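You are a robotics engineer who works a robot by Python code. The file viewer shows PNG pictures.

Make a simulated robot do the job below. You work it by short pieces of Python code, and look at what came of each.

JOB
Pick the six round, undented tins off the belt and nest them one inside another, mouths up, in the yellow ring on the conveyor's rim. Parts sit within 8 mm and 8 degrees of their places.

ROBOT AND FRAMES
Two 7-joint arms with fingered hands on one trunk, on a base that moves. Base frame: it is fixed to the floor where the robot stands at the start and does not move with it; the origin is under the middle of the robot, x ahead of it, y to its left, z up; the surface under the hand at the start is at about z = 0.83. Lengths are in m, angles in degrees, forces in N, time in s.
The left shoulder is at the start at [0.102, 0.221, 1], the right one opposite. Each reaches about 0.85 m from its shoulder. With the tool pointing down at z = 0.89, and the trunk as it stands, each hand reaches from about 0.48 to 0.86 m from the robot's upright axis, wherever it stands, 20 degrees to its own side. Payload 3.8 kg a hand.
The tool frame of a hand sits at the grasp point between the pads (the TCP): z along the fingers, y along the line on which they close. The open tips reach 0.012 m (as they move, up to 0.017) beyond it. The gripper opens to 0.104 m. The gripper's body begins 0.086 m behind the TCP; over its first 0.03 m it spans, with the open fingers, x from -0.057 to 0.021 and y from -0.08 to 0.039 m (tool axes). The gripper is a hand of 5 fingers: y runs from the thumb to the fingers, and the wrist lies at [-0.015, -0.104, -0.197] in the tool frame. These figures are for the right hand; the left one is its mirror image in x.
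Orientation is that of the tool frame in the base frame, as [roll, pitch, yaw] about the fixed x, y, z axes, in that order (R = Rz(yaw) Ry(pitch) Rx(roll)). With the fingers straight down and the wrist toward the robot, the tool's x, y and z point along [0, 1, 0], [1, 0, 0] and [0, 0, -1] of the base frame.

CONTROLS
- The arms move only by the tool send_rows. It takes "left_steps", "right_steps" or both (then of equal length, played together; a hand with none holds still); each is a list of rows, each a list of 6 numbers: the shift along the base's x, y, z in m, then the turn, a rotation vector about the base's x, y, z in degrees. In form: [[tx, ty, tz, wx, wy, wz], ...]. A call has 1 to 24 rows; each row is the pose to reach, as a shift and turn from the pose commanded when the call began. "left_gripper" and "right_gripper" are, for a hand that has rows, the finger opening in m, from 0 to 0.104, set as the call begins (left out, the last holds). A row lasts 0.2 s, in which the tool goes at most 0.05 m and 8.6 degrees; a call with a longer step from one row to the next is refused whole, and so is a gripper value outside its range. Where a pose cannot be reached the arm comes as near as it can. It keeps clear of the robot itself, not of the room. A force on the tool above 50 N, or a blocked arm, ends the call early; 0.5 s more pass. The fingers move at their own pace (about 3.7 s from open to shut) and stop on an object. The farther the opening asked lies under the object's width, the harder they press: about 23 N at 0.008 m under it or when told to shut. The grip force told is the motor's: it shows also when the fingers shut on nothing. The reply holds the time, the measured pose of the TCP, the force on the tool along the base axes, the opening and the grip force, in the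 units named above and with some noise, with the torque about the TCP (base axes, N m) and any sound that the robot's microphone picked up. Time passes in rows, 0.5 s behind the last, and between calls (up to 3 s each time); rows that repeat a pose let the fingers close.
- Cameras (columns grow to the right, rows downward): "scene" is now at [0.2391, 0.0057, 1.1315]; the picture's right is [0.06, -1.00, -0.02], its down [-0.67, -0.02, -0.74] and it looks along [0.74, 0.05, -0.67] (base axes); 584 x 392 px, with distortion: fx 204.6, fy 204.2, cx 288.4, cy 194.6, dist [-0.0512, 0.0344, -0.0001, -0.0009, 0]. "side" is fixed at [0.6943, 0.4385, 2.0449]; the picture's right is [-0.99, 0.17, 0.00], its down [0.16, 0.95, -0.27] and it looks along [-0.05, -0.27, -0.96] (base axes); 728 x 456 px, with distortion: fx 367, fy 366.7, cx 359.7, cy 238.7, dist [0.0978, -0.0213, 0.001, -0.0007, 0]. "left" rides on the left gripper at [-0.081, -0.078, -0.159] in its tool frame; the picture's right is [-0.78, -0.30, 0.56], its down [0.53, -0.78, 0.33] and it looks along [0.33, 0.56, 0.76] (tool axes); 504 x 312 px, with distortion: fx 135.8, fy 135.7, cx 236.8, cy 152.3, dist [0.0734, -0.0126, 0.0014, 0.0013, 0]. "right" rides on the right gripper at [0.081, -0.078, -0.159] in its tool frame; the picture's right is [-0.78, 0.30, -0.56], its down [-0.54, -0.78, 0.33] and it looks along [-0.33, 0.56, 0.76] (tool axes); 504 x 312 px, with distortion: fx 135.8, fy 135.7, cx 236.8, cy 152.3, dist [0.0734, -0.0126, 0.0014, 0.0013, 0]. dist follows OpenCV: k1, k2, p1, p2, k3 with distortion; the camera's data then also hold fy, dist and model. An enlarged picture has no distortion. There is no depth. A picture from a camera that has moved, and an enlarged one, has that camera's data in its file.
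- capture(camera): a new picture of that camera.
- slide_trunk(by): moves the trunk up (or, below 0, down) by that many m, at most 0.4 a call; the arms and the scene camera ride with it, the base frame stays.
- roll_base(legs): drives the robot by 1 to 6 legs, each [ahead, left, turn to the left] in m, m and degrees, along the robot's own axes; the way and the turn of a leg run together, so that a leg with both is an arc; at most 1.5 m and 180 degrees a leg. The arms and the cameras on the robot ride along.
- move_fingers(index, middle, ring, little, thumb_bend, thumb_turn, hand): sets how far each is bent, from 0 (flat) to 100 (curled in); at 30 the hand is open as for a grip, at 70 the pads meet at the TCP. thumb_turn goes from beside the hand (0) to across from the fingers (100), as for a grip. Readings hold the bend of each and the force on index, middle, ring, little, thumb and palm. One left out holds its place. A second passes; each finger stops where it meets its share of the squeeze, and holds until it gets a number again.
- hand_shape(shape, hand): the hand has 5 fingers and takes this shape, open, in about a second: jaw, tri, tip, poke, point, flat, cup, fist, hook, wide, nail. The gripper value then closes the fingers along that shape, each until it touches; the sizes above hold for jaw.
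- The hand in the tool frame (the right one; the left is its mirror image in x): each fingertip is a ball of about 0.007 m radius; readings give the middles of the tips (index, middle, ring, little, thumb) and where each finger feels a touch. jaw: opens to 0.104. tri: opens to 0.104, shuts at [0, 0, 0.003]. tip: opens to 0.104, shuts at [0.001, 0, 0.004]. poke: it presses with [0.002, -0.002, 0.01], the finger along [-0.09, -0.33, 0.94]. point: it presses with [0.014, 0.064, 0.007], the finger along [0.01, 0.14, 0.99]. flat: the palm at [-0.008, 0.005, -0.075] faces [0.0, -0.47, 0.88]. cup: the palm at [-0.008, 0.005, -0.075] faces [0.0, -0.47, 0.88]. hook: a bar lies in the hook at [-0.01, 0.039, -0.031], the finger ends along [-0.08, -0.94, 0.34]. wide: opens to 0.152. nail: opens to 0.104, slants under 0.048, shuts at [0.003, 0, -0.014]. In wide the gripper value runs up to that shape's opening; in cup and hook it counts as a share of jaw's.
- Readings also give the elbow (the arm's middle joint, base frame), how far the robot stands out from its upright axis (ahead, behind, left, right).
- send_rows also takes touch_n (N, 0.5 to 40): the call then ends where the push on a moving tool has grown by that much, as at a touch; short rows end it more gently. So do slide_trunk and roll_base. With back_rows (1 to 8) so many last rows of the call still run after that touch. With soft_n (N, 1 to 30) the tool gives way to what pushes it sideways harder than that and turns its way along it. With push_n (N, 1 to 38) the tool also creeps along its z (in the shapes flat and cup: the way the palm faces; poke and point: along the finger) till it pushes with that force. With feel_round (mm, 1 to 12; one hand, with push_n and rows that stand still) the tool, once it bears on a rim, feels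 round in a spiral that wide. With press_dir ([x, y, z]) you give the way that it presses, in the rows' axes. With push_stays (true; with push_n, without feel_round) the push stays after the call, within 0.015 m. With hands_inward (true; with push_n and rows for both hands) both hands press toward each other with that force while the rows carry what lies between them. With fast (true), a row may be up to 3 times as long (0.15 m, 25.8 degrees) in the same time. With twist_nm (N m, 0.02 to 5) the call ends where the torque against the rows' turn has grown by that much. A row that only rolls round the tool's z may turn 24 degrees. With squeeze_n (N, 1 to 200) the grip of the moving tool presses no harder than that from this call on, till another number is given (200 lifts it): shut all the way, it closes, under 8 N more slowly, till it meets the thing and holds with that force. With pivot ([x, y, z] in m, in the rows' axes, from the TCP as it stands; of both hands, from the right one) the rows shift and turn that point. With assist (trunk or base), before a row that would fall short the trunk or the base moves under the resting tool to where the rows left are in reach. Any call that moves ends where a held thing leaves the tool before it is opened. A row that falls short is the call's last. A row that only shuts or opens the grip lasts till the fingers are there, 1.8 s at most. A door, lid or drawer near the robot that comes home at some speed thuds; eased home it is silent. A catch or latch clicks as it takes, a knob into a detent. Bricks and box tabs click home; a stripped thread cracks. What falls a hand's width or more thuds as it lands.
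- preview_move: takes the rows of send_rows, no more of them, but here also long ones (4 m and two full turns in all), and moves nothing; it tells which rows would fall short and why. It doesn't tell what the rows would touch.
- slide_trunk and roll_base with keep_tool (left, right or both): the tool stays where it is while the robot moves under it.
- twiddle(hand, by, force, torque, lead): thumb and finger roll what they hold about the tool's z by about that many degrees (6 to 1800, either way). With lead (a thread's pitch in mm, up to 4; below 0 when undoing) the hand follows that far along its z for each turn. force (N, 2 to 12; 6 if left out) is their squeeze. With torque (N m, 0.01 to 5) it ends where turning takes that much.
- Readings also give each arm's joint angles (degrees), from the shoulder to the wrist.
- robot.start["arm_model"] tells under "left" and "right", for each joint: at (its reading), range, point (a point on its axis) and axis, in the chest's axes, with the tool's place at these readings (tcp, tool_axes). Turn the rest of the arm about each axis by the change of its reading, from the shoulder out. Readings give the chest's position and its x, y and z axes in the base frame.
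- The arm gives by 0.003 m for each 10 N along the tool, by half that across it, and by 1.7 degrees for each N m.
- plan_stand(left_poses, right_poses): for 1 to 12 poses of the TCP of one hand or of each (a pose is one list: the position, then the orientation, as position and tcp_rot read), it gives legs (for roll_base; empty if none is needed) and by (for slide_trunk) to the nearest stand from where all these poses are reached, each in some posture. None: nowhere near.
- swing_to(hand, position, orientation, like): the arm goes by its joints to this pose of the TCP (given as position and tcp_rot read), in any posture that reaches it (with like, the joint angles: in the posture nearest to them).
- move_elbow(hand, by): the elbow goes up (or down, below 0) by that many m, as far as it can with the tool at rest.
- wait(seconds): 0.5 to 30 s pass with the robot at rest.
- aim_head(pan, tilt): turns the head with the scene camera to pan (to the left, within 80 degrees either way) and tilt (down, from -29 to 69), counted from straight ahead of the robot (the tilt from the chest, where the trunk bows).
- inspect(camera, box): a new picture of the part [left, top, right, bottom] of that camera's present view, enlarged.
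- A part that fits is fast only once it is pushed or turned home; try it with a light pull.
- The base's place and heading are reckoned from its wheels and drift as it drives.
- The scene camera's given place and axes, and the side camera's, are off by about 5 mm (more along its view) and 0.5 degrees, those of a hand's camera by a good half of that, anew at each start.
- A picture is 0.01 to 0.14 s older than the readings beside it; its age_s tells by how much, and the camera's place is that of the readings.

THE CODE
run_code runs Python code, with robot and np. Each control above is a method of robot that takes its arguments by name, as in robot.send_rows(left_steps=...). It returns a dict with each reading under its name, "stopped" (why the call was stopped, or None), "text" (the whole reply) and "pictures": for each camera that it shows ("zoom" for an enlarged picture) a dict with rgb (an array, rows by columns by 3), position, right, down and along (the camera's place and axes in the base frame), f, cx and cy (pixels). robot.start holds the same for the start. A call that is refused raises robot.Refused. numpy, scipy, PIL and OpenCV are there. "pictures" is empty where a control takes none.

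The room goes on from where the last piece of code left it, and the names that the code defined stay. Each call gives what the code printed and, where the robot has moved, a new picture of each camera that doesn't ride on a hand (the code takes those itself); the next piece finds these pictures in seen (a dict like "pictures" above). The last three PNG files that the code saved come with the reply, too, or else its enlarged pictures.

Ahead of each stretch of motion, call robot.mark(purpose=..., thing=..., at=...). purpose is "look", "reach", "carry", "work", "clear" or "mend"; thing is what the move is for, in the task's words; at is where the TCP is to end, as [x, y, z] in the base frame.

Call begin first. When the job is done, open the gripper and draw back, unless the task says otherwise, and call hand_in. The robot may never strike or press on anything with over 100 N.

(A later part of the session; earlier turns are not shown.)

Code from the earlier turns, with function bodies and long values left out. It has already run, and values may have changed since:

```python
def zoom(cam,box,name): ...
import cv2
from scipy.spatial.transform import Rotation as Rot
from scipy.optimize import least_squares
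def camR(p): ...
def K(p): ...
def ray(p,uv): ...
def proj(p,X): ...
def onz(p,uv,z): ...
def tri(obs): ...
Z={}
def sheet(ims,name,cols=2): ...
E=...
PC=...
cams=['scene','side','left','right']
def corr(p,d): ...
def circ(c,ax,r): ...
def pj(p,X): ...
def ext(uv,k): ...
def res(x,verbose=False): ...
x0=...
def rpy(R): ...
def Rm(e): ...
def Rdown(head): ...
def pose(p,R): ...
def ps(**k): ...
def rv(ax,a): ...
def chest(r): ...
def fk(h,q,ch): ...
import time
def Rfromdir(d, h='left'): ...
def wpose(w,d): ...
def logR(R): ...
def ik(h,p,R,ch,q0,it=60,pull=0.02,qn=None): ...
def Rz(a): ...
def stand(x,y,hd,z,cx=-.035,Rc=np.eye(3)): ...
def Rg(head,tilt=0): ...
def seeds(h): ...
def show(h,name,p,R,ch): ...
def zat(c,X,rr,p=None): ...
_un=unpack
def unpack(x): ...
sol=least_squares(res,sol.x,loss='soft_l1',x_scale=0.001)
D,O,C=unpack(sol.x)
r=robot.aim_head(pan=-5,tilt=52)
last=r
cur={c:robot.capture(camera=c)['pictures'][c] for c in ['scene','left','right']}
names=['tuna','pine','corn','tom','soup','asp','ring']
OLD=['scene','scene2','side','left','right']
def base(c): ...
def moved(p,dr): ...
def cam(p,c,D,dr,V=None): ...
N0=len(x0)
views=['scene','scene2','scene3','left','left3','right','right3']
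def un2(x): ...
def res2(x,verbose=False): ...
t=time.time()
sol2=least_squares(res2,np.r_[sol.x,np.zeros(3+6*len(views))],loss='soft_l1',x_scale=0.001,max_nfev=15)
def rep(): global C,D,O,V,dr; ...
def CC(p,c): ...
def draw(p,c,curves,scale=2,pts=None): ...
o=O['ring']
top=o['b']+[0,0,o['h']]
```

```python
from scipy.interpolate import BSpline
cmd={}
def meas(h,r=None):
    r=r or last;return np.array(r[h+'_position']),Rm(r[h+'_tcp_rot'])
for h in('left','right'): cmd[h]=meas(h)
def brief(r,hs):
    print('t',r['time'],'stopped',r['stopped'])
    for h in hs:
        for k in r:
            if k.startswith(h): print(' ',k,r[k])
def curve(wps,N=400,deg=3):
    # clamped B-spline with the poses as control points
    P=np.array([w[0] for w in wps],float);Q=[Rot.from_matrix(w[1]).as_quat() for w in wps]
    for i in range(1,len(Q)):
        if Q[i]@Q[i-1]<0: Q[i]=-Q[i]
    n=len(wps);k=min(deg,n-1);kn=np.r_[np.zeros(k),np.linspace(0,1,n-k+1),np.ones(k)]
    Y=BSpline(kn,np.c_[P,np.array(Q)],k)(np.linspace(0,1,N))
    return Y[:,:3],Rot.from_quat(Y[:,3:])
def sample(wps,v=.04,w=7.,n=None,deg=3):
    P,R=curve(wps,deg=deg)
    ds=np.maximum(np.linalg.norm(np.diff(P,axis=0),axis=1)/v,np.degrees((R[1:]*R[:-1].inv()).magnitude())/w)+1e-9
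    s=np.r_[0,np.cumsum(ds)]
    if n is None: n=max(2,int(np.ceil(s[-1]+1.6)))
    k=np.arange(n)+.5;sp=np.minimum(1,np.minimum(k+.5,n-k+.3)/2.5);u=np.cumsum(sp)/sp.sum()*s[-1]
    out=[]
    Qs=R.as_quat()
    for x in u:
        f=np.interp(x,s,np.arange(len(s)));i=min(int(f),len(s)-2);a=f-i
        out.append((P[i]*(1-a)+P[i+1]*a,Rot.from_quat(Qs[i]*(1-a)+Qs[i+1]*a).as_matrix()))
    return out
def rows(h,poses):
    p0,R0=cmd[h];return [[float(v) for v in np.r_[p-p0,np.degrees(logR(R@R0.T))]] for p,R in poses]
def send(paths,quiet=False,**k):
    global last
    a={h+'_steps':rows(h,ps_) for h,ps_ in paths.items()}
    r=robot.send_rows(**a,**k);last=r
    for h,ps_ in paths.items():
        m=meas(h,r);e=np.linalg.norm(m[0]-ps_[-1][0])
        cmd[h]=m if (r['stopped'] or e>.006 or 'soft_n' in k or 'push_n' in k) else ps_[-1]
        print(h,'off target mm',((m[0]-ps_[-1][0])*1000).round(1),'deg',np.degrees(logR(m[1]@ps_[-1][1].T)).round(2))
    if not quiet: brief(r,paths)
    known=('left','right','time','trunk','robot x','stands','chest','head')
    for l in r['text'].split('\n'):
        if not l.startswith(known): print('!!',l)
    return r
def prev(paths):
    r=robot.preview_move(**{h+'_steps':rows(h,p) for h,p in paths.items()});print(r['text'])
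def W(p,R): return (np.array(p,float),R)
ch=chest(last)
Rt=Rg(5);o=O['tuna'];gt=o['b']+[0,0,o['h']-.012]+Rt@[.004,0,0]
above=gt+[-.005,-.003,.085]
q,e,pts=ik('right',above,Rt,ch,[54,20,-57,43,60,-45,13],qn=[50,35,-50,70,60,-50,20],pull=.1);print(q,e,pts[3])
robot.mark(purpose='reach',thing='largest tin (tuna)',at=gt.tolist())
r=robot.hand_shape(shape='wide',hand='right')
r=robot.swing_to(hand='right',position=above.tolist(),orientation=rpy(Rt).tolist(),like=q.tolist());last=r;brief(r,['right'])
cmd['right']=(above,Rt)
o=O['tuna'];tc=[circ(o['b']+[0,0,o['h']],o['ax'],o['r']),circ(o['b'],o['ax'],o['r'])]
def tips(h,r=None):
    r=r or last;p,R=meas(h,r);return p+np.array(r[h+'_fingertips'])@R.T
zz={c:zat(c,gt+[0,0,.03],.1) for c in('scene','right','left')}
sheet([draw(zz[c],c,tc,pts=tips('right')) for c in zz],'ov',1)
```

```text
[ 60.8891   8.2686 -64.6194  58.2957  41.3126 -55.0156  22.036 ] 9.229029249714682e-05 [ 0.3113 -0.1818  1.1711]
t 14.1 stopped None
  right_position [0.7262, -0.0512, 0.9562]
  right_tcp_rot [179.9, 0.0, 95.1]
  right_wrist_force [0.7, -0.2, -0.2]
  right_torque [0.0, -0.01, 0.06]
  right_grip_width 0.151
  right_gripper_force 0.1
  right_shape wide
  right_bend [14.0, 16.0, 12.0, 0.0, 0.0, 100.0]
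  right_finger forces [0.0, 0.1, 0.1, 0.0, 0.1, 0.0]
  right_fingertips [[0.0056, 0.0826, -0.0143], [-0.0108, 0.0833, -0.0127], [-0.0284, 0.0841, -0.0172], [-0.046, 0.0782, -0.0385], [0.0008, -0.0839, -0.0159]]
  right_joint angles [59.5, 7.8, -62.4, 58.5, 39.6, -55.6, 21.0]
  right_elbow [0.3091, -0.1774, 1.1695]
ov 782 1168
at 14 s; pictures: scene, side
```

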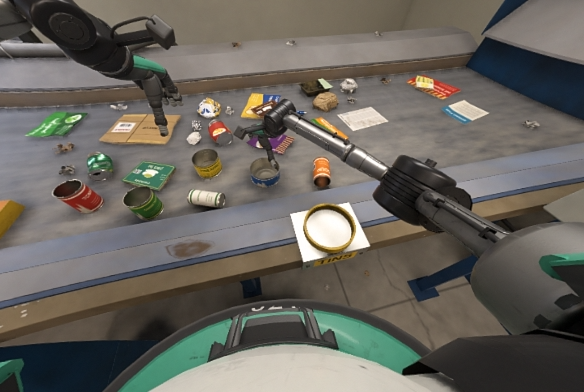

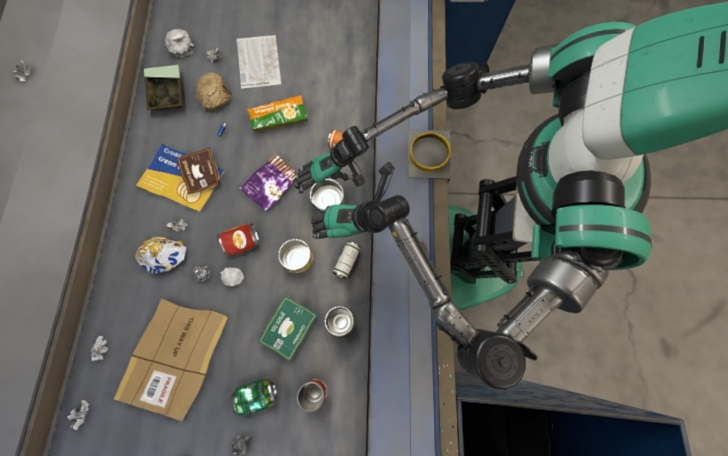

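View /workdir/runs/start0/ov.png

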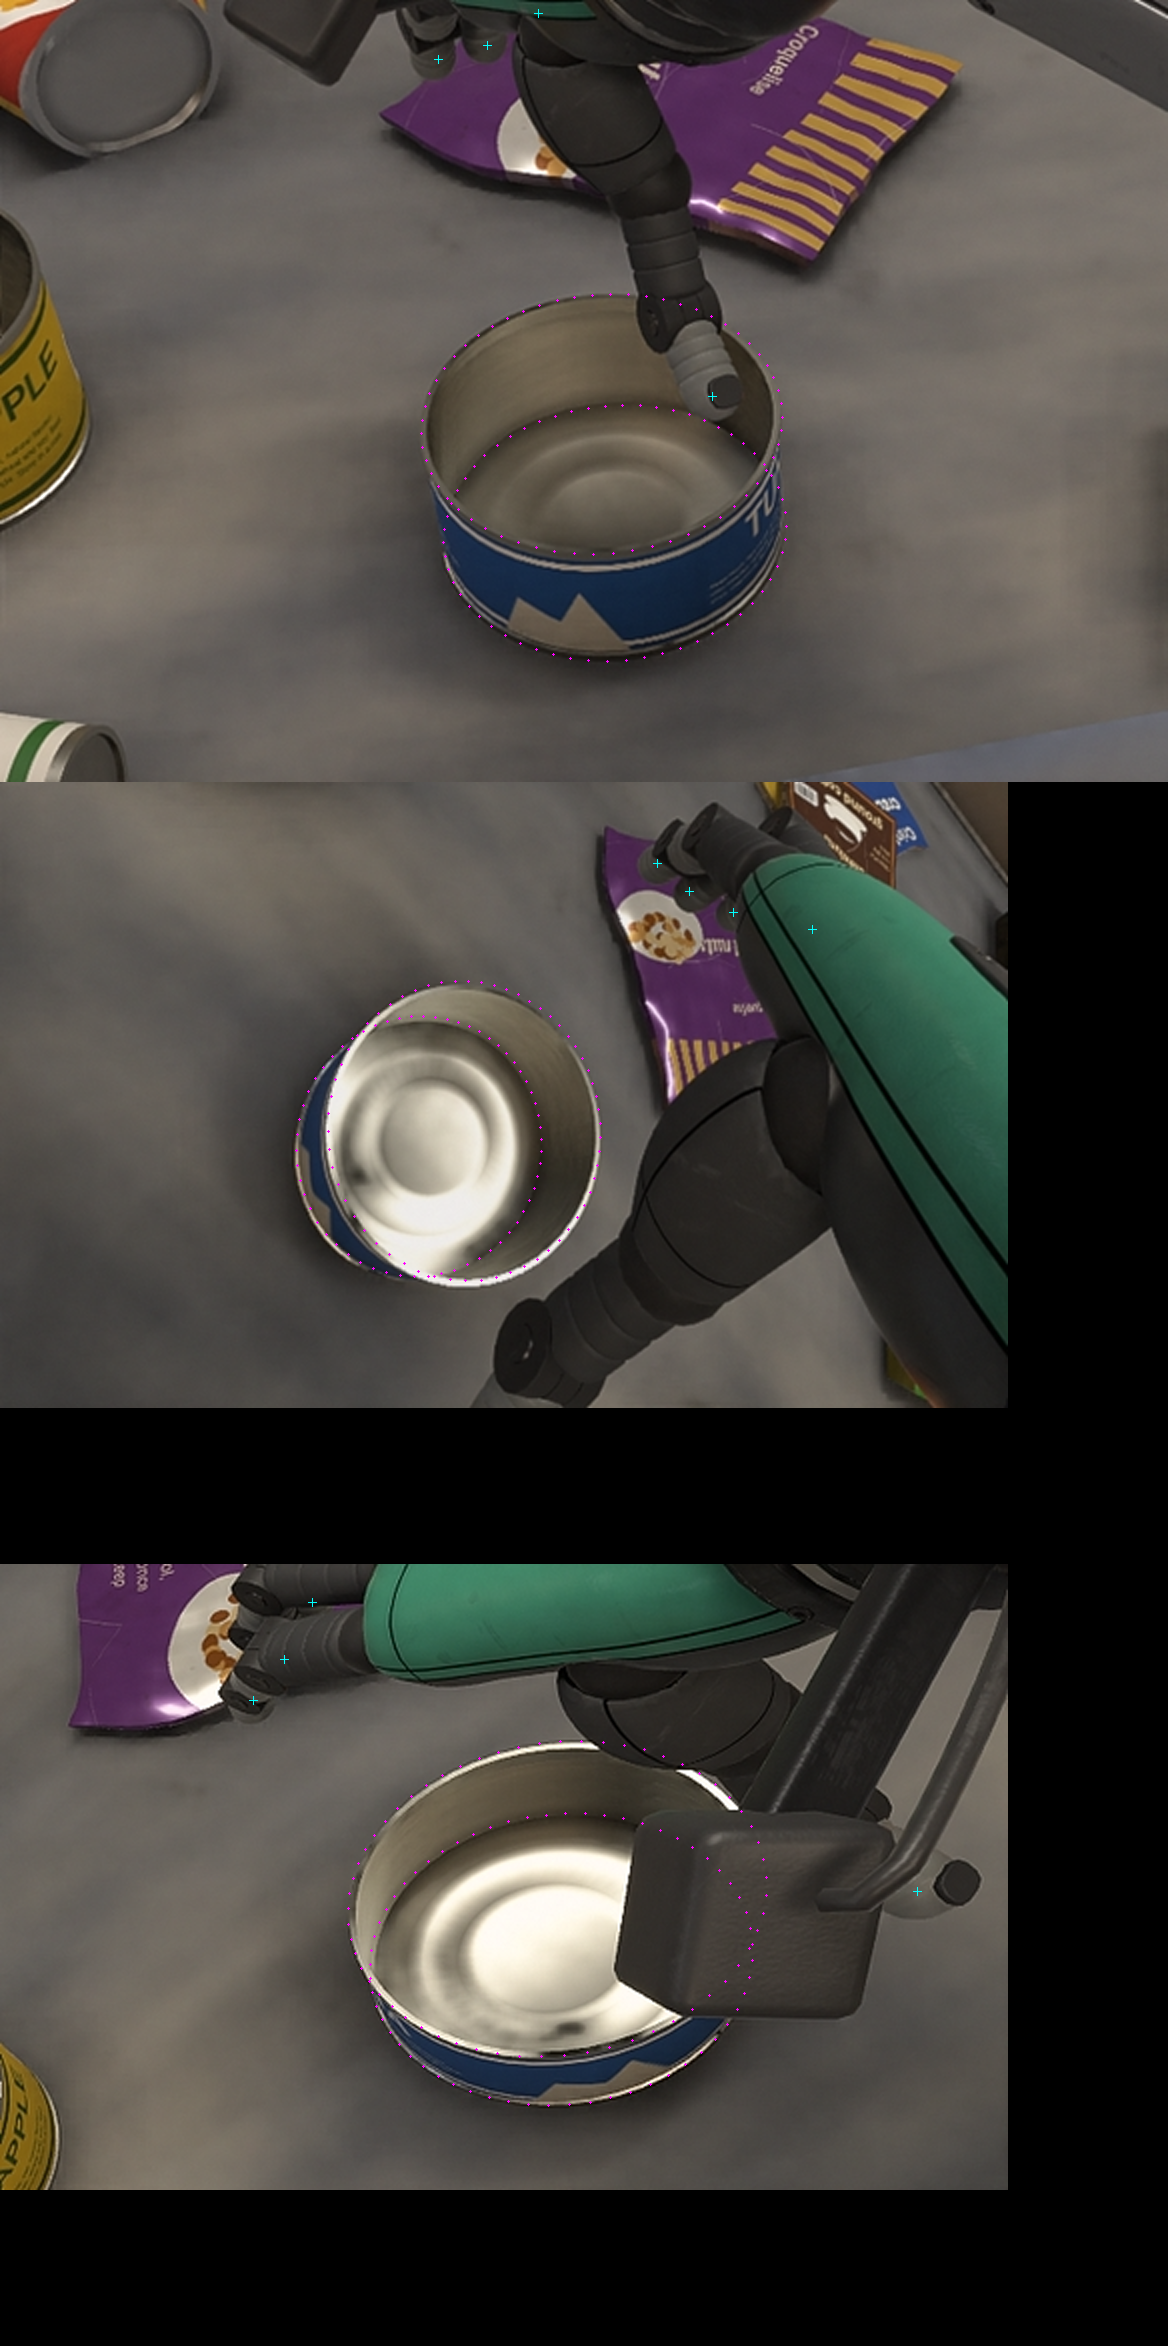

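```python
cnt=[0]
def out(ims,cols=2):
    cnt[0]+=1;sheet(ims,'v%03d'%cnt[0],cols)
gt=gt+[-.0007,0,0]
r=send({'right':sample([cmd['right'],W(gt,Rt)],v=.025)},right_gripper=.134,quiet=True)
print(r['stopped'],r['right_finger forces'],r['right_wrist_force'],r['right_fingertips'])
r=send({'right':[cmd['right']]},right_gripper=.095,squeeze_n=10)
zz={c:zat(c,gt,.085) for c in('scene','right','side','left')}
out([draw(zz[c],c,tc,1.5,pts=tips('right')) for c in zz])
```

```text
right off target mm [ 1.   0.1 -0.5] deg [ 0.01 -0.1   0.1 ]
None [0.0, 0.0, 0.2, 0.0, 0.0, 0.0] [-0.7, 0.2, 0.5] [[0.0057, 0.0733, -0.0068], [-0.0108, 0.0733, -0.0048], [-0.0272, 0.075, -0.0092], [-0.043, 0.0705, -0.0289], [0.0004, -0.0754, -0.0074]]
right off target mm [ 1.1  0.1 -0.3] deg [ 0.01 -0.1   0.1 ]
t 17.2 stopped None
  right_position [0.731, -0.0491, 0.8711]
  right_tcp_rot [179.9, 0.0, 95.1]
  right_wrist_force [0.1, 0.1, 0.1]
  right_mean force [0.17, 0.2, 0.09]
  right_torque [0.0, -0.03, 0.0]
  right_grip_width 0.0951
  right_gripper_force 0.0
  right_shape wide
  right_bend [33.0, 33.0, 33.0, 33.0, 33.0, 98.0]
  right_finger forces [0.0, 0.0, 0.1, 0.0, 0.0, 0.0]
  right_fingertips [[0.005, 0.0553, 0.0035], [-0.0112, 0.0548, 0.0034], [-0.0273, 0.0555, -0.0004], [-0.043, 0.0552, -0.0177], [-0.0003, -0.0565, 0.0034]]
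  right_joint angles [56.2, -0.2, -63.1, 39.9, 38.9, -42.3, 15.3]
  right_elbow [0.3142, -0.1373, 1.1513]
  right joints allow a turn about the tool's z of [40.0, -20.0]
v001 680 1092
at 17 s; pictures: scene, side
```

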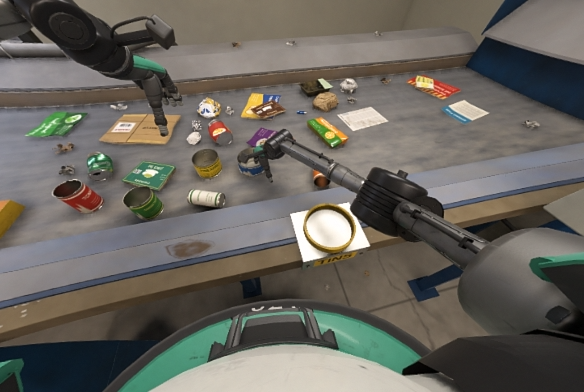

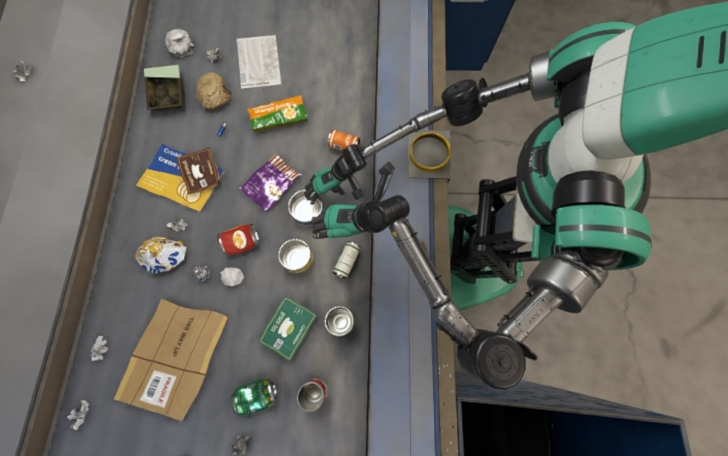

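```python
zz={c:zat(c,[.77,-.03,.87],.1) for c in('scene','right','side','left')}
out([draw(zz[c],c,tc,1,pts=tips('right')) for c in zz])
p=robot.capture(camera='right')['pictures']['right'];out([draw(p,'right',tc,2,pts=tips('right'))],1)
```

```text
v002 453 728
v003 624 1008
at 17 s; pictures: v002.png, v003.png
```

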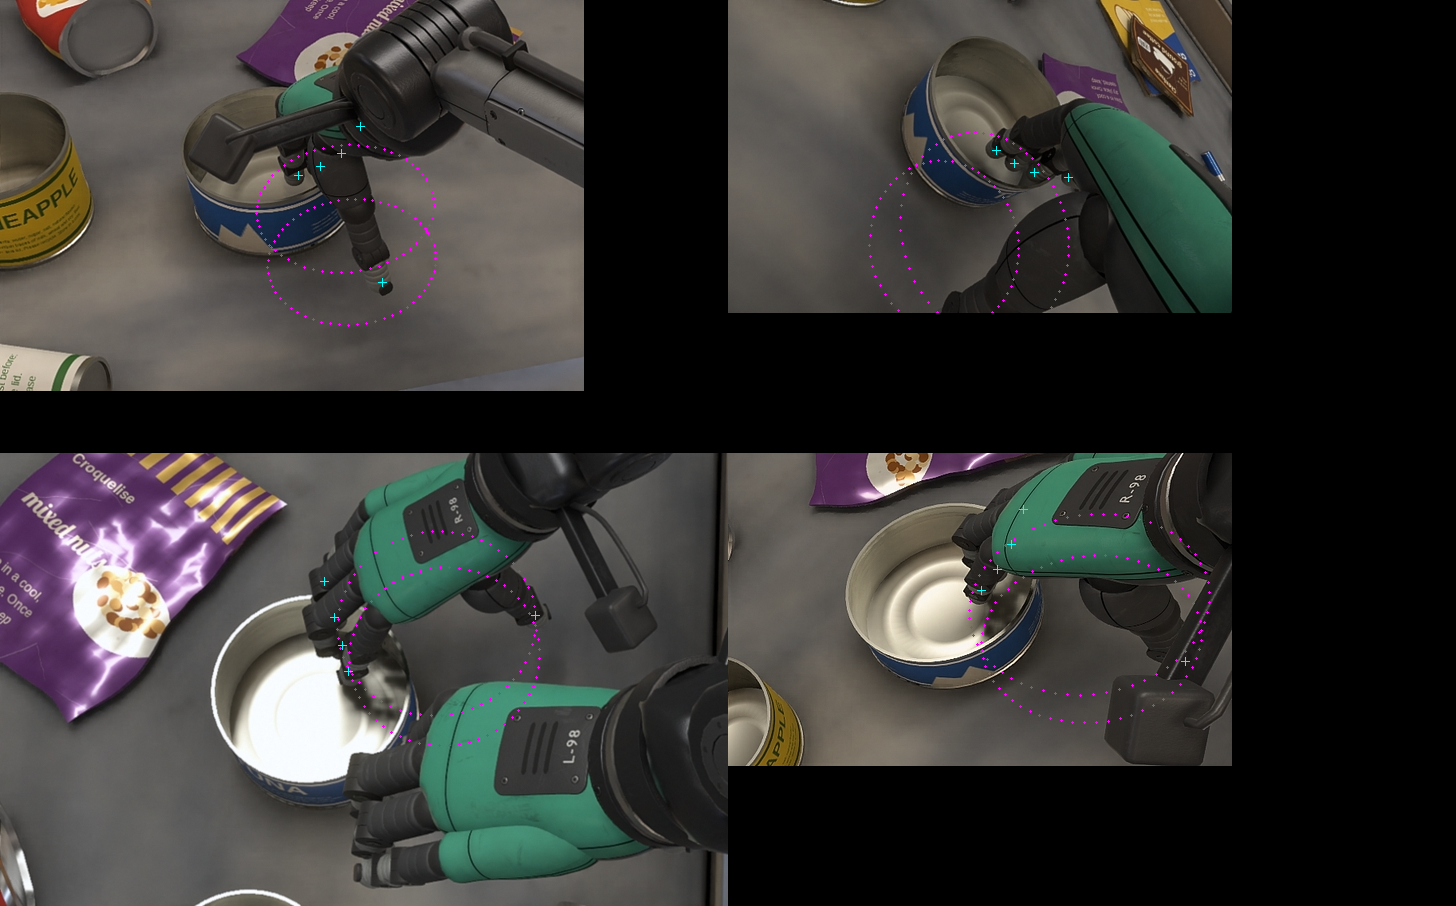

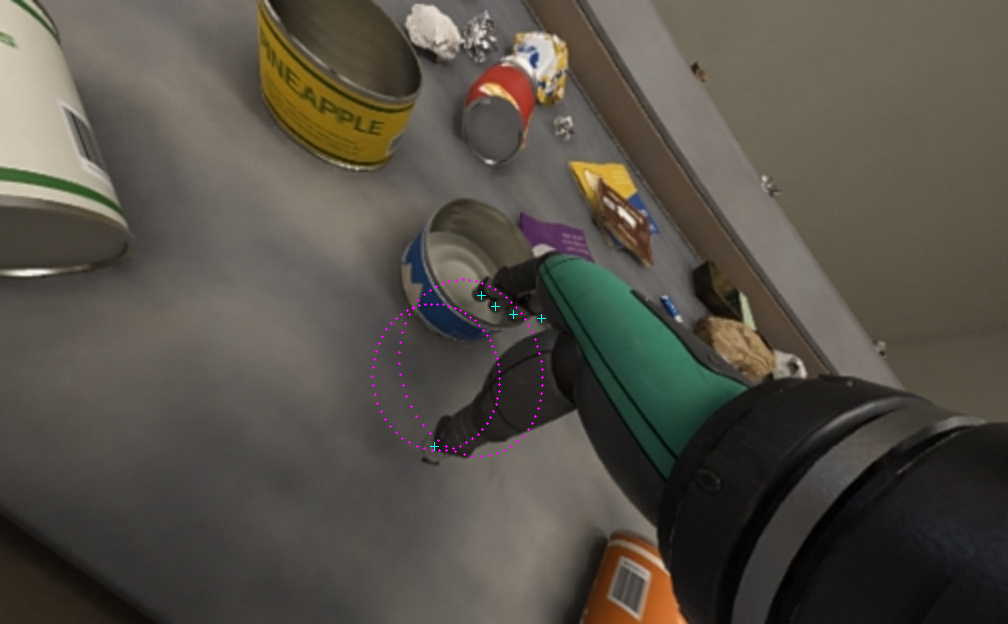

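```python
def fit_upright(n,obs,x0=None,freez=False):
    o=O[n]
    def f(x):
        b=np.r_[x[:2],x[2] if freez else o['b'][2]]
        return np.array([ext(pj(CC(p,c),circ(b+[0,0,o['h']*e],[0,0,1],o['r'])),k)-v for p,c,e,d in obs for k,v in d.items()])
    s=least_squares(f,o['b'][:3 if freez else 2] if x0 is None else x0,x_scale=.001);print(n,s.x,s.fun.round(1));return s.x
xy=fit_upright('tuna',[(zz['scene'],'scene',1,dict(l=183,t=86)),(zz['scene'],'scene',0,dict(b=256)),(zz['side'],'side',1,dict(l=211,t=142,b=331)),(zz['left'],'left',1,dict(l=117,t=49)),(zz['left'],'left',0,dict(b=237)),(zz['right'],'right',1,dict(t=36)),(zz['right'],'right',0,dict(l=173,b=208))])
prev({'right':[W([*xy,.91],Rt),W([*xy,.871],Rt)]})
prev({'left':[W([xy[0],xy[1],.871],Rg(-40))]})
print('skirt',[onz(CC(zz['side'],'side'),(712,150),z) for z in(.832,.87,.9)])
print('pine');prev({'left':[W([.8625,.137,.892],Rg(-22))]})
print('tom');prev({'left':[W([.863,.555,.92],Rg(12))]})
```

```text
tuna [ 0.807  -0.0269] [-1.5  0.8  1.4 -0.7  0.1 -1.4 -0.  -0.2 -1.2  0.8 -0.9 -0.7]
right hand would fall short: row 1, 2 (row 1: the arm is stretched; short by 0.057 m and 0.0 degrees; the last pose is in reach with the trunk moved by -0.25 m; with assist the robot looks for a place from which the rows are in reach)
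right fingertips at the last pose, as now bent (base frame): [[0.861, -0.016, 0.867], [0.863, -0.033, 0.867], [0.864, -0.05, 0.871], [0.866, -0.065, 0.889], [0.751, -0.032, 0.868]]
left hand would fall short: row 1 (row 1: the arm is stretched; short by 0.01 m and 1.0 degrees; the last pose is in reach with the trunk moved by -0.15 m; with assist the robot looks for a place from which the rows are in reach)
left fingertips at the last pose, as now bent (base frame): [[0.848, -0.068, 0.869], [0.86, -0.056, 0.868], [0.871, -0.044, 0.872], [0.879, -0.03, 0.891], [0.762, 0.011, 0.87]]
skirt [array([ 0.5698, -0.0584,  0.832 ]), array([ 0.5739, -0.0429,  0.87  ]), array([ 0.5771, -0.0306,  0.9   ])]
pine
every row is in reach
left fingertips at the last pose, as now bent (base frame): [[0.915, 0.11, 0.89], [0.922, 0.125, 0.889], [0.929, 0.141, 0.893], [0.932, 0.156, 0.912], [0.808, 0.159, 0.891]]
tom
every row is in reach
left fingertips at the last pose, as now bent (base frame): [[0.921, 0.561, 0.918], [0.919, 0.578, 0.917], [0.916, 0.595, 0.921], [0.91, 0.609, 0.94], [0.806, 0.543, 0.919]]
at 17 s; pictures: scene, side
```

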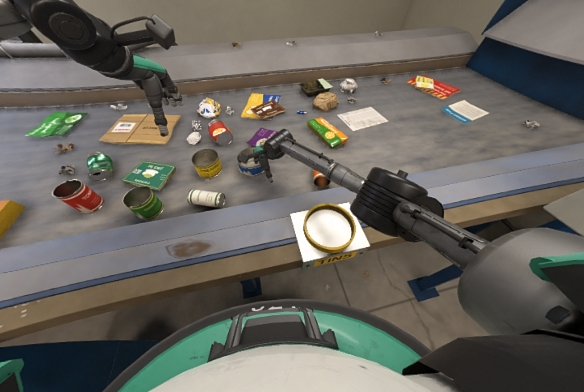

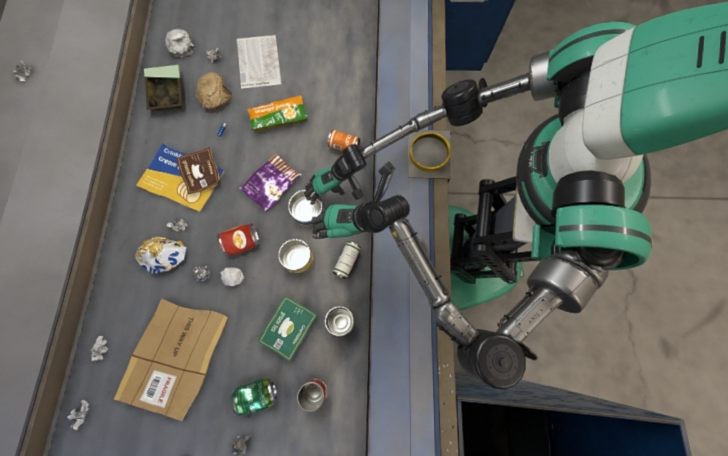

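```python
robot.mark(purpose='mend',thing='largest tin (tuna)',at=[.651,-.041,.877])
wp=[cmd['right'],W([.733,-.03,.878],Rt),W([.728,-.022,.877],Rt),W([.70,-.029,.877],Rt),W([.651,-.041,.877],Rt)]
r=send({'right':sample(wp,v=.012)},right_gripper=.065)
zz={c:zat(c,[.735,-.045,.87],.085) for c in('scene','right','side','left')}
out([draw(zz[c],c,[],1,pts=tips('right')) for c in zz])
```

```text
right off target mm [-0.8  0.  -0.6] deg [ 0.02 -0.2   0.1 ]
t 19.7 stopped None
  right_position [0.6502, -0.041, 0.8764]
  right_tcp_rot [179.8, 0.0, 95.1]
  right_wrist_force [0.1, 0.8, 0.1]
  right_torque [0.05, 0.03, 0.0]
  right_grip_width 0.0668
  right_gripper_force 0.1
  right_shape wide
  right_bend [45.0, 45.0, 45.0, 44.0, 44.0, 99.0]
  right_finger forces [0.0, 0.0, 0.1, 0.1, 0.0, 0.0]
  right_fingertips [[0.0057, 0.0405, 0.0044], [-0.0109, 0.0396, 0.0044], [-0.0259, 0.0405, 0.0003], [-0.0426, 0.042, -0.0123], [0.0004, -0.0409, 0.0027]]
  right_joint angles [46.8, 17.1, -65.9, 74.9, 29.2, -52.8, 31.6]
  right_elbow [0.2544, -0.209, 1.1176]
  right joints allow a turn about the tool's z of [90.0, -70.0]
v004 453 728
at 20 s; pictures: scene, side, v004.png
```

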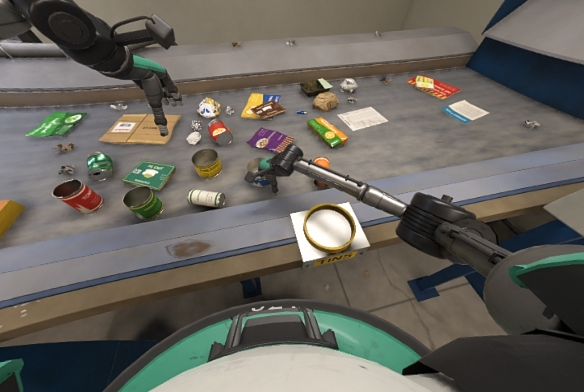

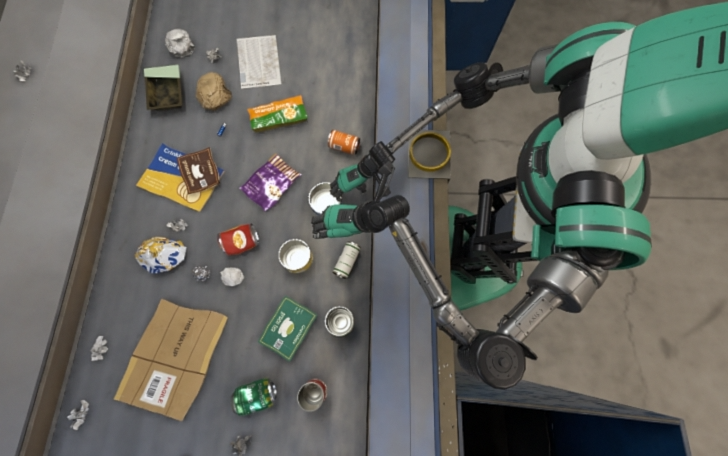

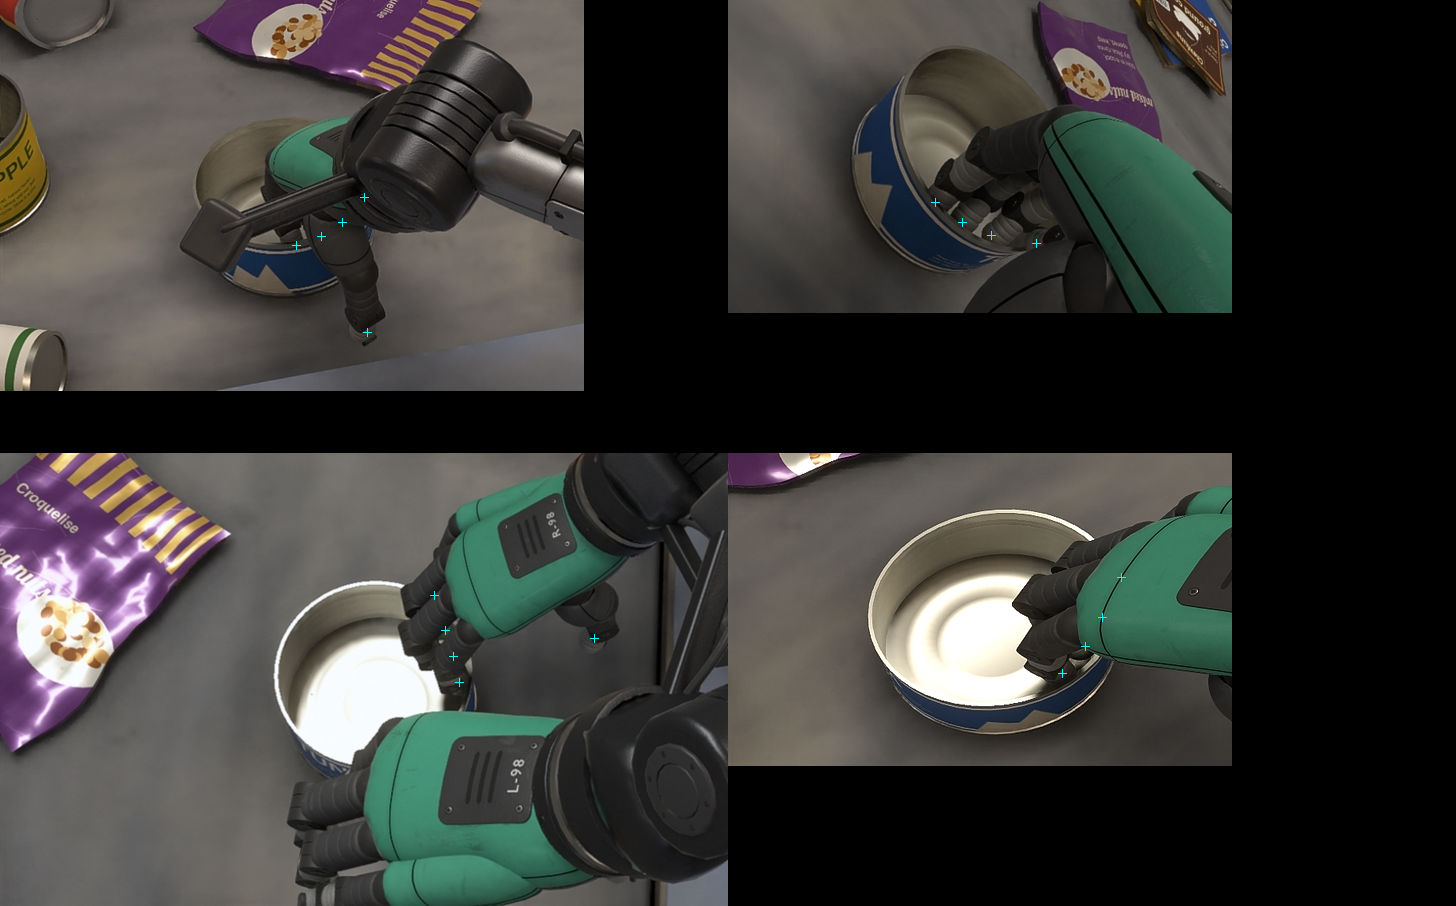

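```python
xy=fit_upright('tuna',[(zz['scene'],'scene',1,dict(l=193)),(zz['scene'],'scene',0,dict(b=298)),(zz['side'],'side',1,dict(l=274,t=128)),(zz['left'],'left',1,dict(l=140,t=56,b=253)),(zz['left'],'left',0,dict(b=284)),(zz['right'],'right',1,dict(t=45)),(zz['right'],'right',0,dict(l=123,b=274))])
O['tuna']['b']=np.r_[xy,O['tuna']['b'][2]]
def tcur(n):
    o=O[n];return [circ(o['b']+o['ax']*o['h'],o['ax'],o['r']),circ(o['b'],o['ax'],o['r'])]
o=O['tuna'];gt=o['b']+[0,0,o['h']-.013]+Rt@[.004,0,0]
wp=[cmd['right'],W([.655,-.041,.905],Rt),W([.67,-.041,.925],Rt),W(gt+[-.005,0,.055],Rt),W(gt+[0,0,.04],Rt),W(gt+[0,0,.02],Rt),W(gt,Rt)]
pp=sample(wp,n=17);print(np.array([p for p,R in pp]))
robot.mark(purpose='mend',thing='largest tin (tuna)',at=gt.tolist())
r=send({'right':pp},right_gripper=.134)
zz={c:zat(c,gt,.085) for c in('scene','right','side','left')}
out([draw(zz[c],c,tcur('tuna'),1,pts=tips('right')) for c in zz])
```

```text
tuna [ 0.7361 -0.0419] [ 1.2  1.1  1.5 -0.3  0.8 -0.1  0.  -1.7 -1.2 -0.7 -2.1]
[[ 0.6516 -0.041   0.8811]
 [ 0.6532 -0.041   0.8893]
 [ 0.6562 -0.041   0.8992]
 [ 0.6609 -0.0409  0.9085]
 [ 0.6681 -0.0408  0.9158]
 [ 0.6774 -0.0404  0.9204]
 [ 0.6874 -0.04    0.9229]
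 [ 0.6977 -0.0395  0.9241]
 [ 0.7081 -0.039   0.9243]
 [ 0.7184 -0.0385  0.9234]
 [ 0.7283 -0.0381  0.9204]
 [ 0.7342 -0.0379  0.9123]
 [ 0.7354 -0.0379  0.9019]
 [ 0.7357 -0.0379  0.8916]
 [ 0.7358 -0.0379  0.8812]
 [ 0.7358 -0.0379  0.8737]
 [ 0.7358 -0.0379  0.8704]]
right off target mm [-0.3  0.2 -0.3] deg [ 0.01 -0.1   0.1 ]
t 23.5 stopped None
  right_position [0.7355, -0.0377, 0.8701]
  right_tcp_rot [179.9, 0.0, 95.1]
  right_wrist_force [-0.4, -0.2, -0.4]
  right_torque [0.03, 0.03, -0.05]
  right_grip_width 0.1343
  right_gripper_force 0.0
  right_shape wide
  right_bend [22.0, 21.0, 20.0, 14.0, 0.0, 100.0]
  right_finger forces [0.0, 0.1, 0.0, 0.1, 0.0, 0.0]
  right_fingertips [[0.0063, 0.0733, -0.0068], [-0.0107, 0.0744, -0.0062], [-0.0292, 0.0748, -0.0084], [-0.0431, 0.0675, -0.0279], [-0.0021, -0.0742, -0.0068]]
  right_joint angles [58.6, -2.4, -68.0, 36.0, 42.6, -40.3, 16.8]
  right_elbow [0.3213, -0.126, 1.1639]
  right joints allow a turn about the tool's z of [40.0, -10.0]
v005 453 728
at 24 s; pictures: scene, side, v005.png
```

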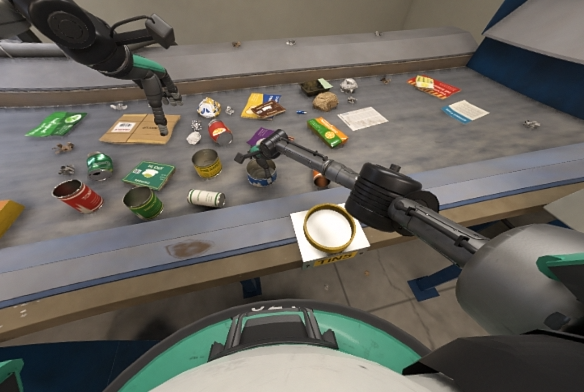

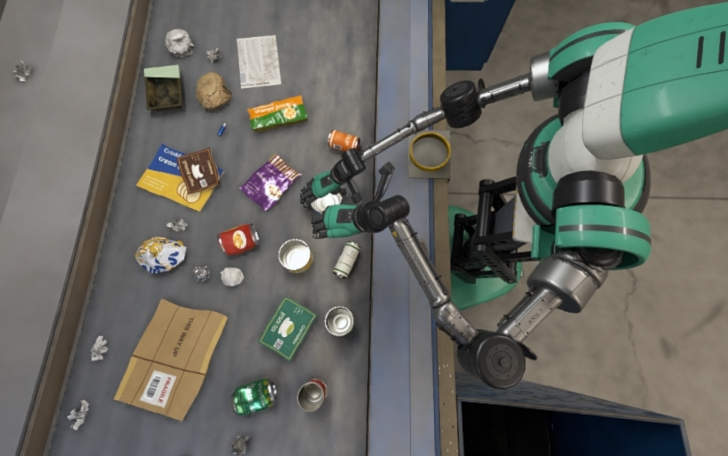

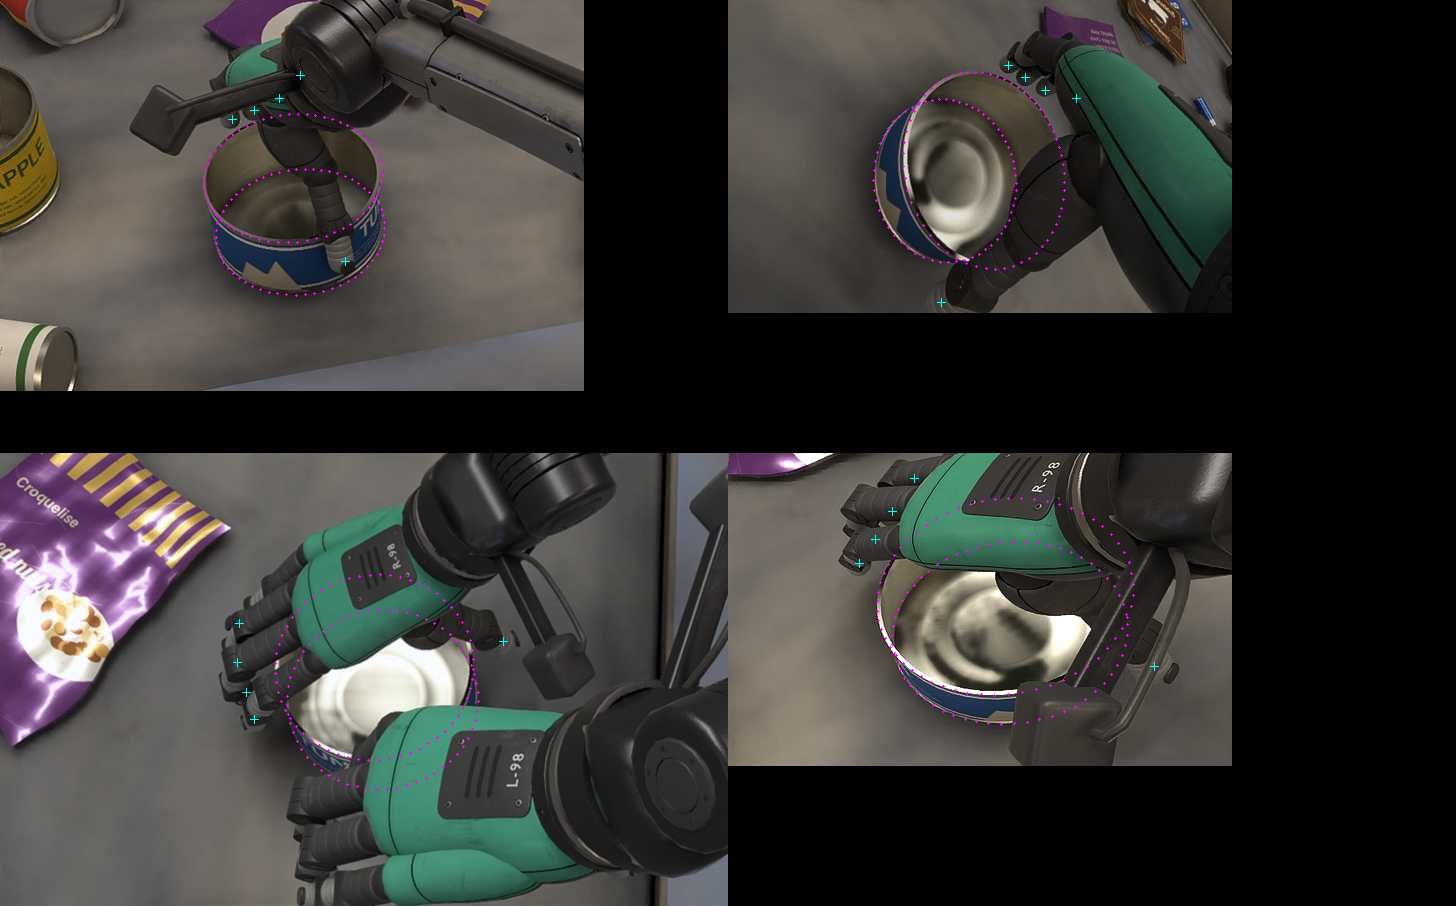

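```python
robot.mark(purpose='reach',thing='largest tin (tuna)',at=gt.tolist())
r=send({'right':[cmd['right']]},right_gripper=.100,squeeze_n=9)
zz={c:zat(c,gt,.085) for c in('scene','right','side','left')}
out([draw(zz[c],c,tcur('tuna'),1,pts=tips('right')) for c in zz])
```

```text
right off target mm [-1.9 -0.3  1.1] deg [ 0.01 -0.1   0.1 ]
t 24.7 stopped None
  right_position [0.7339, -0.0382, 0.8715]
  right_tcp_rot [179.9, 0.0, 95.1]
  right_wrist_force [-2.5, -0.3, 5.1]
  right_mean force [-0.36, -0.17, 2.44]
  right_torque [0.06, 0.06, 0.02]
  right_grip_width 0.1038
  right_gripper_force 5.7
  right_shape wide
  right_bend [26.0, 29.0, 32.0, 34.0, 3.0, 97.0]
  right_finger forces [5.3, 0.9, 1.1, 0.0, 9.4, 0.1]
  right_fingertips [[0.0059, 0.0644, 0.0018], [-0.0111, 0.0608, 0.0026], [-0.0271, 0.0571, -0.0001], [-0.0439, 0.054, -0.0178], [0.0001, -0.065, -0.0017]]
  right_touch [[0.0057, 0.0539, -0.0106], [-0.0102, 0.0552, 0.0024], [-0.0252, 0.0521, 0.0001], None, [-0.0004, -0.0548, -0.0102]]
  right_joint angles [58.7, -2.3, -67.9, 36.2, 42.6, -40.5, 16.8]
  right_elbow [0.3252, -0.1295, 1.1636]
  right joints allow a turn about the tool's z of [40.0, -10.0]
v006 453 728
at 25 s; pictures: scene, side, v006.png
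```

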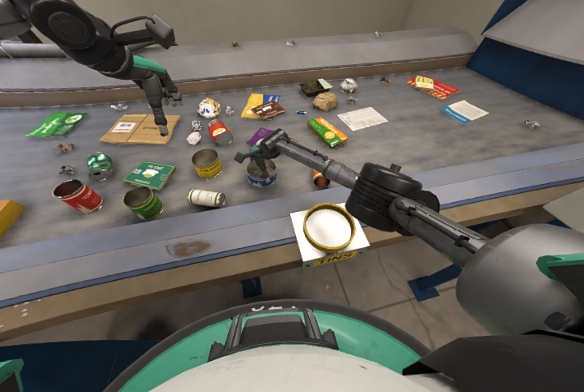

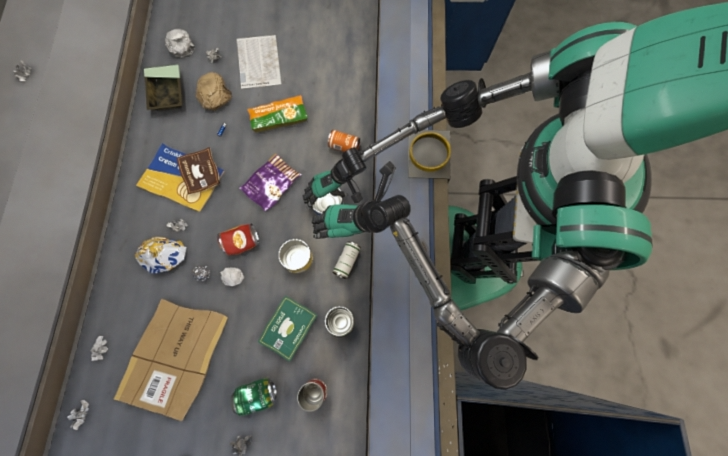

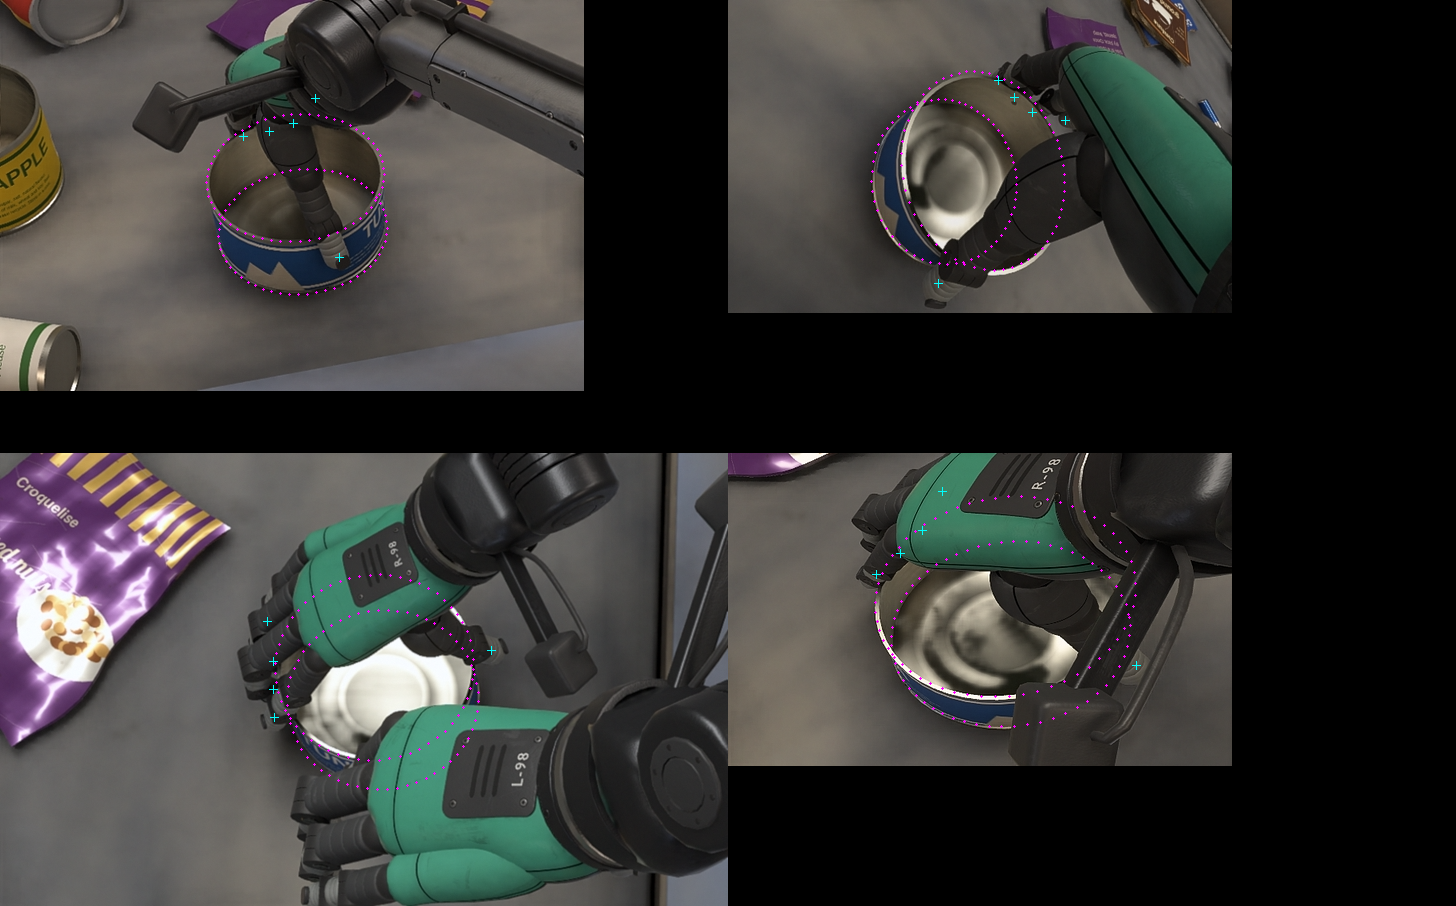

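```python
RG=O['ring']['b'].copy()
robot.mark(purpose='carry',thing='largest tin (tuna)',at=[RG[0],RG[1],1.008])
r=send({'right':[W(gt+[-.001*k*k/4,0,z],Rt) for k,z in enumerate((.004,.012,.024,.04))]})
zz={c:zat(c,cmd['right'][0],.085) for c in('scene','right','side','left')}
out([draw(zz[c],c,[],1,pts=tips('right')) for c in zz])
for hd in (10,25,40):
    Rr=Rg(hd);hov=RG+[0,0,.0227+.04+.015]+Rr@[.004,0,0]
    wp=[cmd['right'],W([.72,-.04,1.02],Rg(5)),W([.62,-.06,1.11],Rg(5+(hd-5)*.3)),W([hov[0]+.02,hov[1],1.10],Rr),W(hov,Rr)]
    pp=sample(wp);print(hd,len(pp));prev({'right':pp+[W(hov-[0,0,.04],Rr)]})
```

```text
right off target mm [-0.8 -0.2 -0.2] deg [ 0.01 -0.1   0.1 ]
t 26.0 stopped None
  right_position [0.7327, -0.0381, 0.9102]
  right_tcp_rot [179.9, 0.0, 95.1]
  right_wrist_force [1.2, -0.3, -1.0]
  right_torque [-0.02, -0.01, 0.03]
  right_grip_width 0.1055
  right_gripper_force 9.1
  right_shape wide
  right_bend [27.0, 29.0, 32.0, 34.0, 22.0, 97.0]
  right_finger forces [6.7, 2.2, 2.2, 0.1, 9.9, 0.0]
  right_fingertips [[0.0062, 0.0629, 0.0008], [-0.0116, 0.0612, 0.0028], [-0.0271, 0.0571, -0.0001], [-0.0439, 0.054, -0.0178], [-0.0003, -0.0638, -0.0001]]
  right_touch [[0.007, 0.0545, -0.0068], [-0.01, 0.055, 0.0032], [-0.0243, 0.0526, 0.0001], None, [0.0, -0.0545, -0.0091]]
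  right_joint angles [61.8, 3.6, -72.3, 47.7, 44.4, -46.1, 23.1]
  right_elbow [0.3222, -0.159, 1.1723]
  right joints allow a turn about the tool's z of [50.0, -30.0]
v007 453 728
10 14
right hand would fall short: row 12, 13, 14, 15 (row 12: joint 4 at its end (1 is at the shoulder); short by 0.011 m and 0.0 degrees; the last pose is in reach with the trunk moved by 0.05 m; with assist the robot looks for a place from which the rows are in reach)
right fingertips at the last pose, as now bent (base frame): [[0.443, -0.078, 1.004], [0.444, -0.095, 1.002], [0.443, -0.112, 1.005], [0.442, -0.128, 1.023], [0.319, -0.106, 1.005]]
25 14
right hand would fall short: row 13, 14 (row 13: joint 4 at its end (1 is at the shoulder); short by 0.016 m and 0.0 degrees; another posture of the arm reaches the last pose; with assist the robot looks for a place from which the rows are in reach)
right fingertips at the last pose, as now bent (base frame): [[0.435, -0.063, 1.004], [0.441, -0.079, 1.002], [0.444, -0.096, 1.005], [0.448, -0.111, 1.023], [0.323, -0.122, 1.005]]
40 14
every row is in reach
right fingertips at the last pose, as now bent (base frame): [[0.424, -0.05, 1.004], [0.434, -0.065, 1.002], [0.441, -0.08, 1.005], [0.449, -0.094, 1.023], [0.331, -0.137, 1.005]]
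at 26 s; pictures: scene, side, v007.png
```

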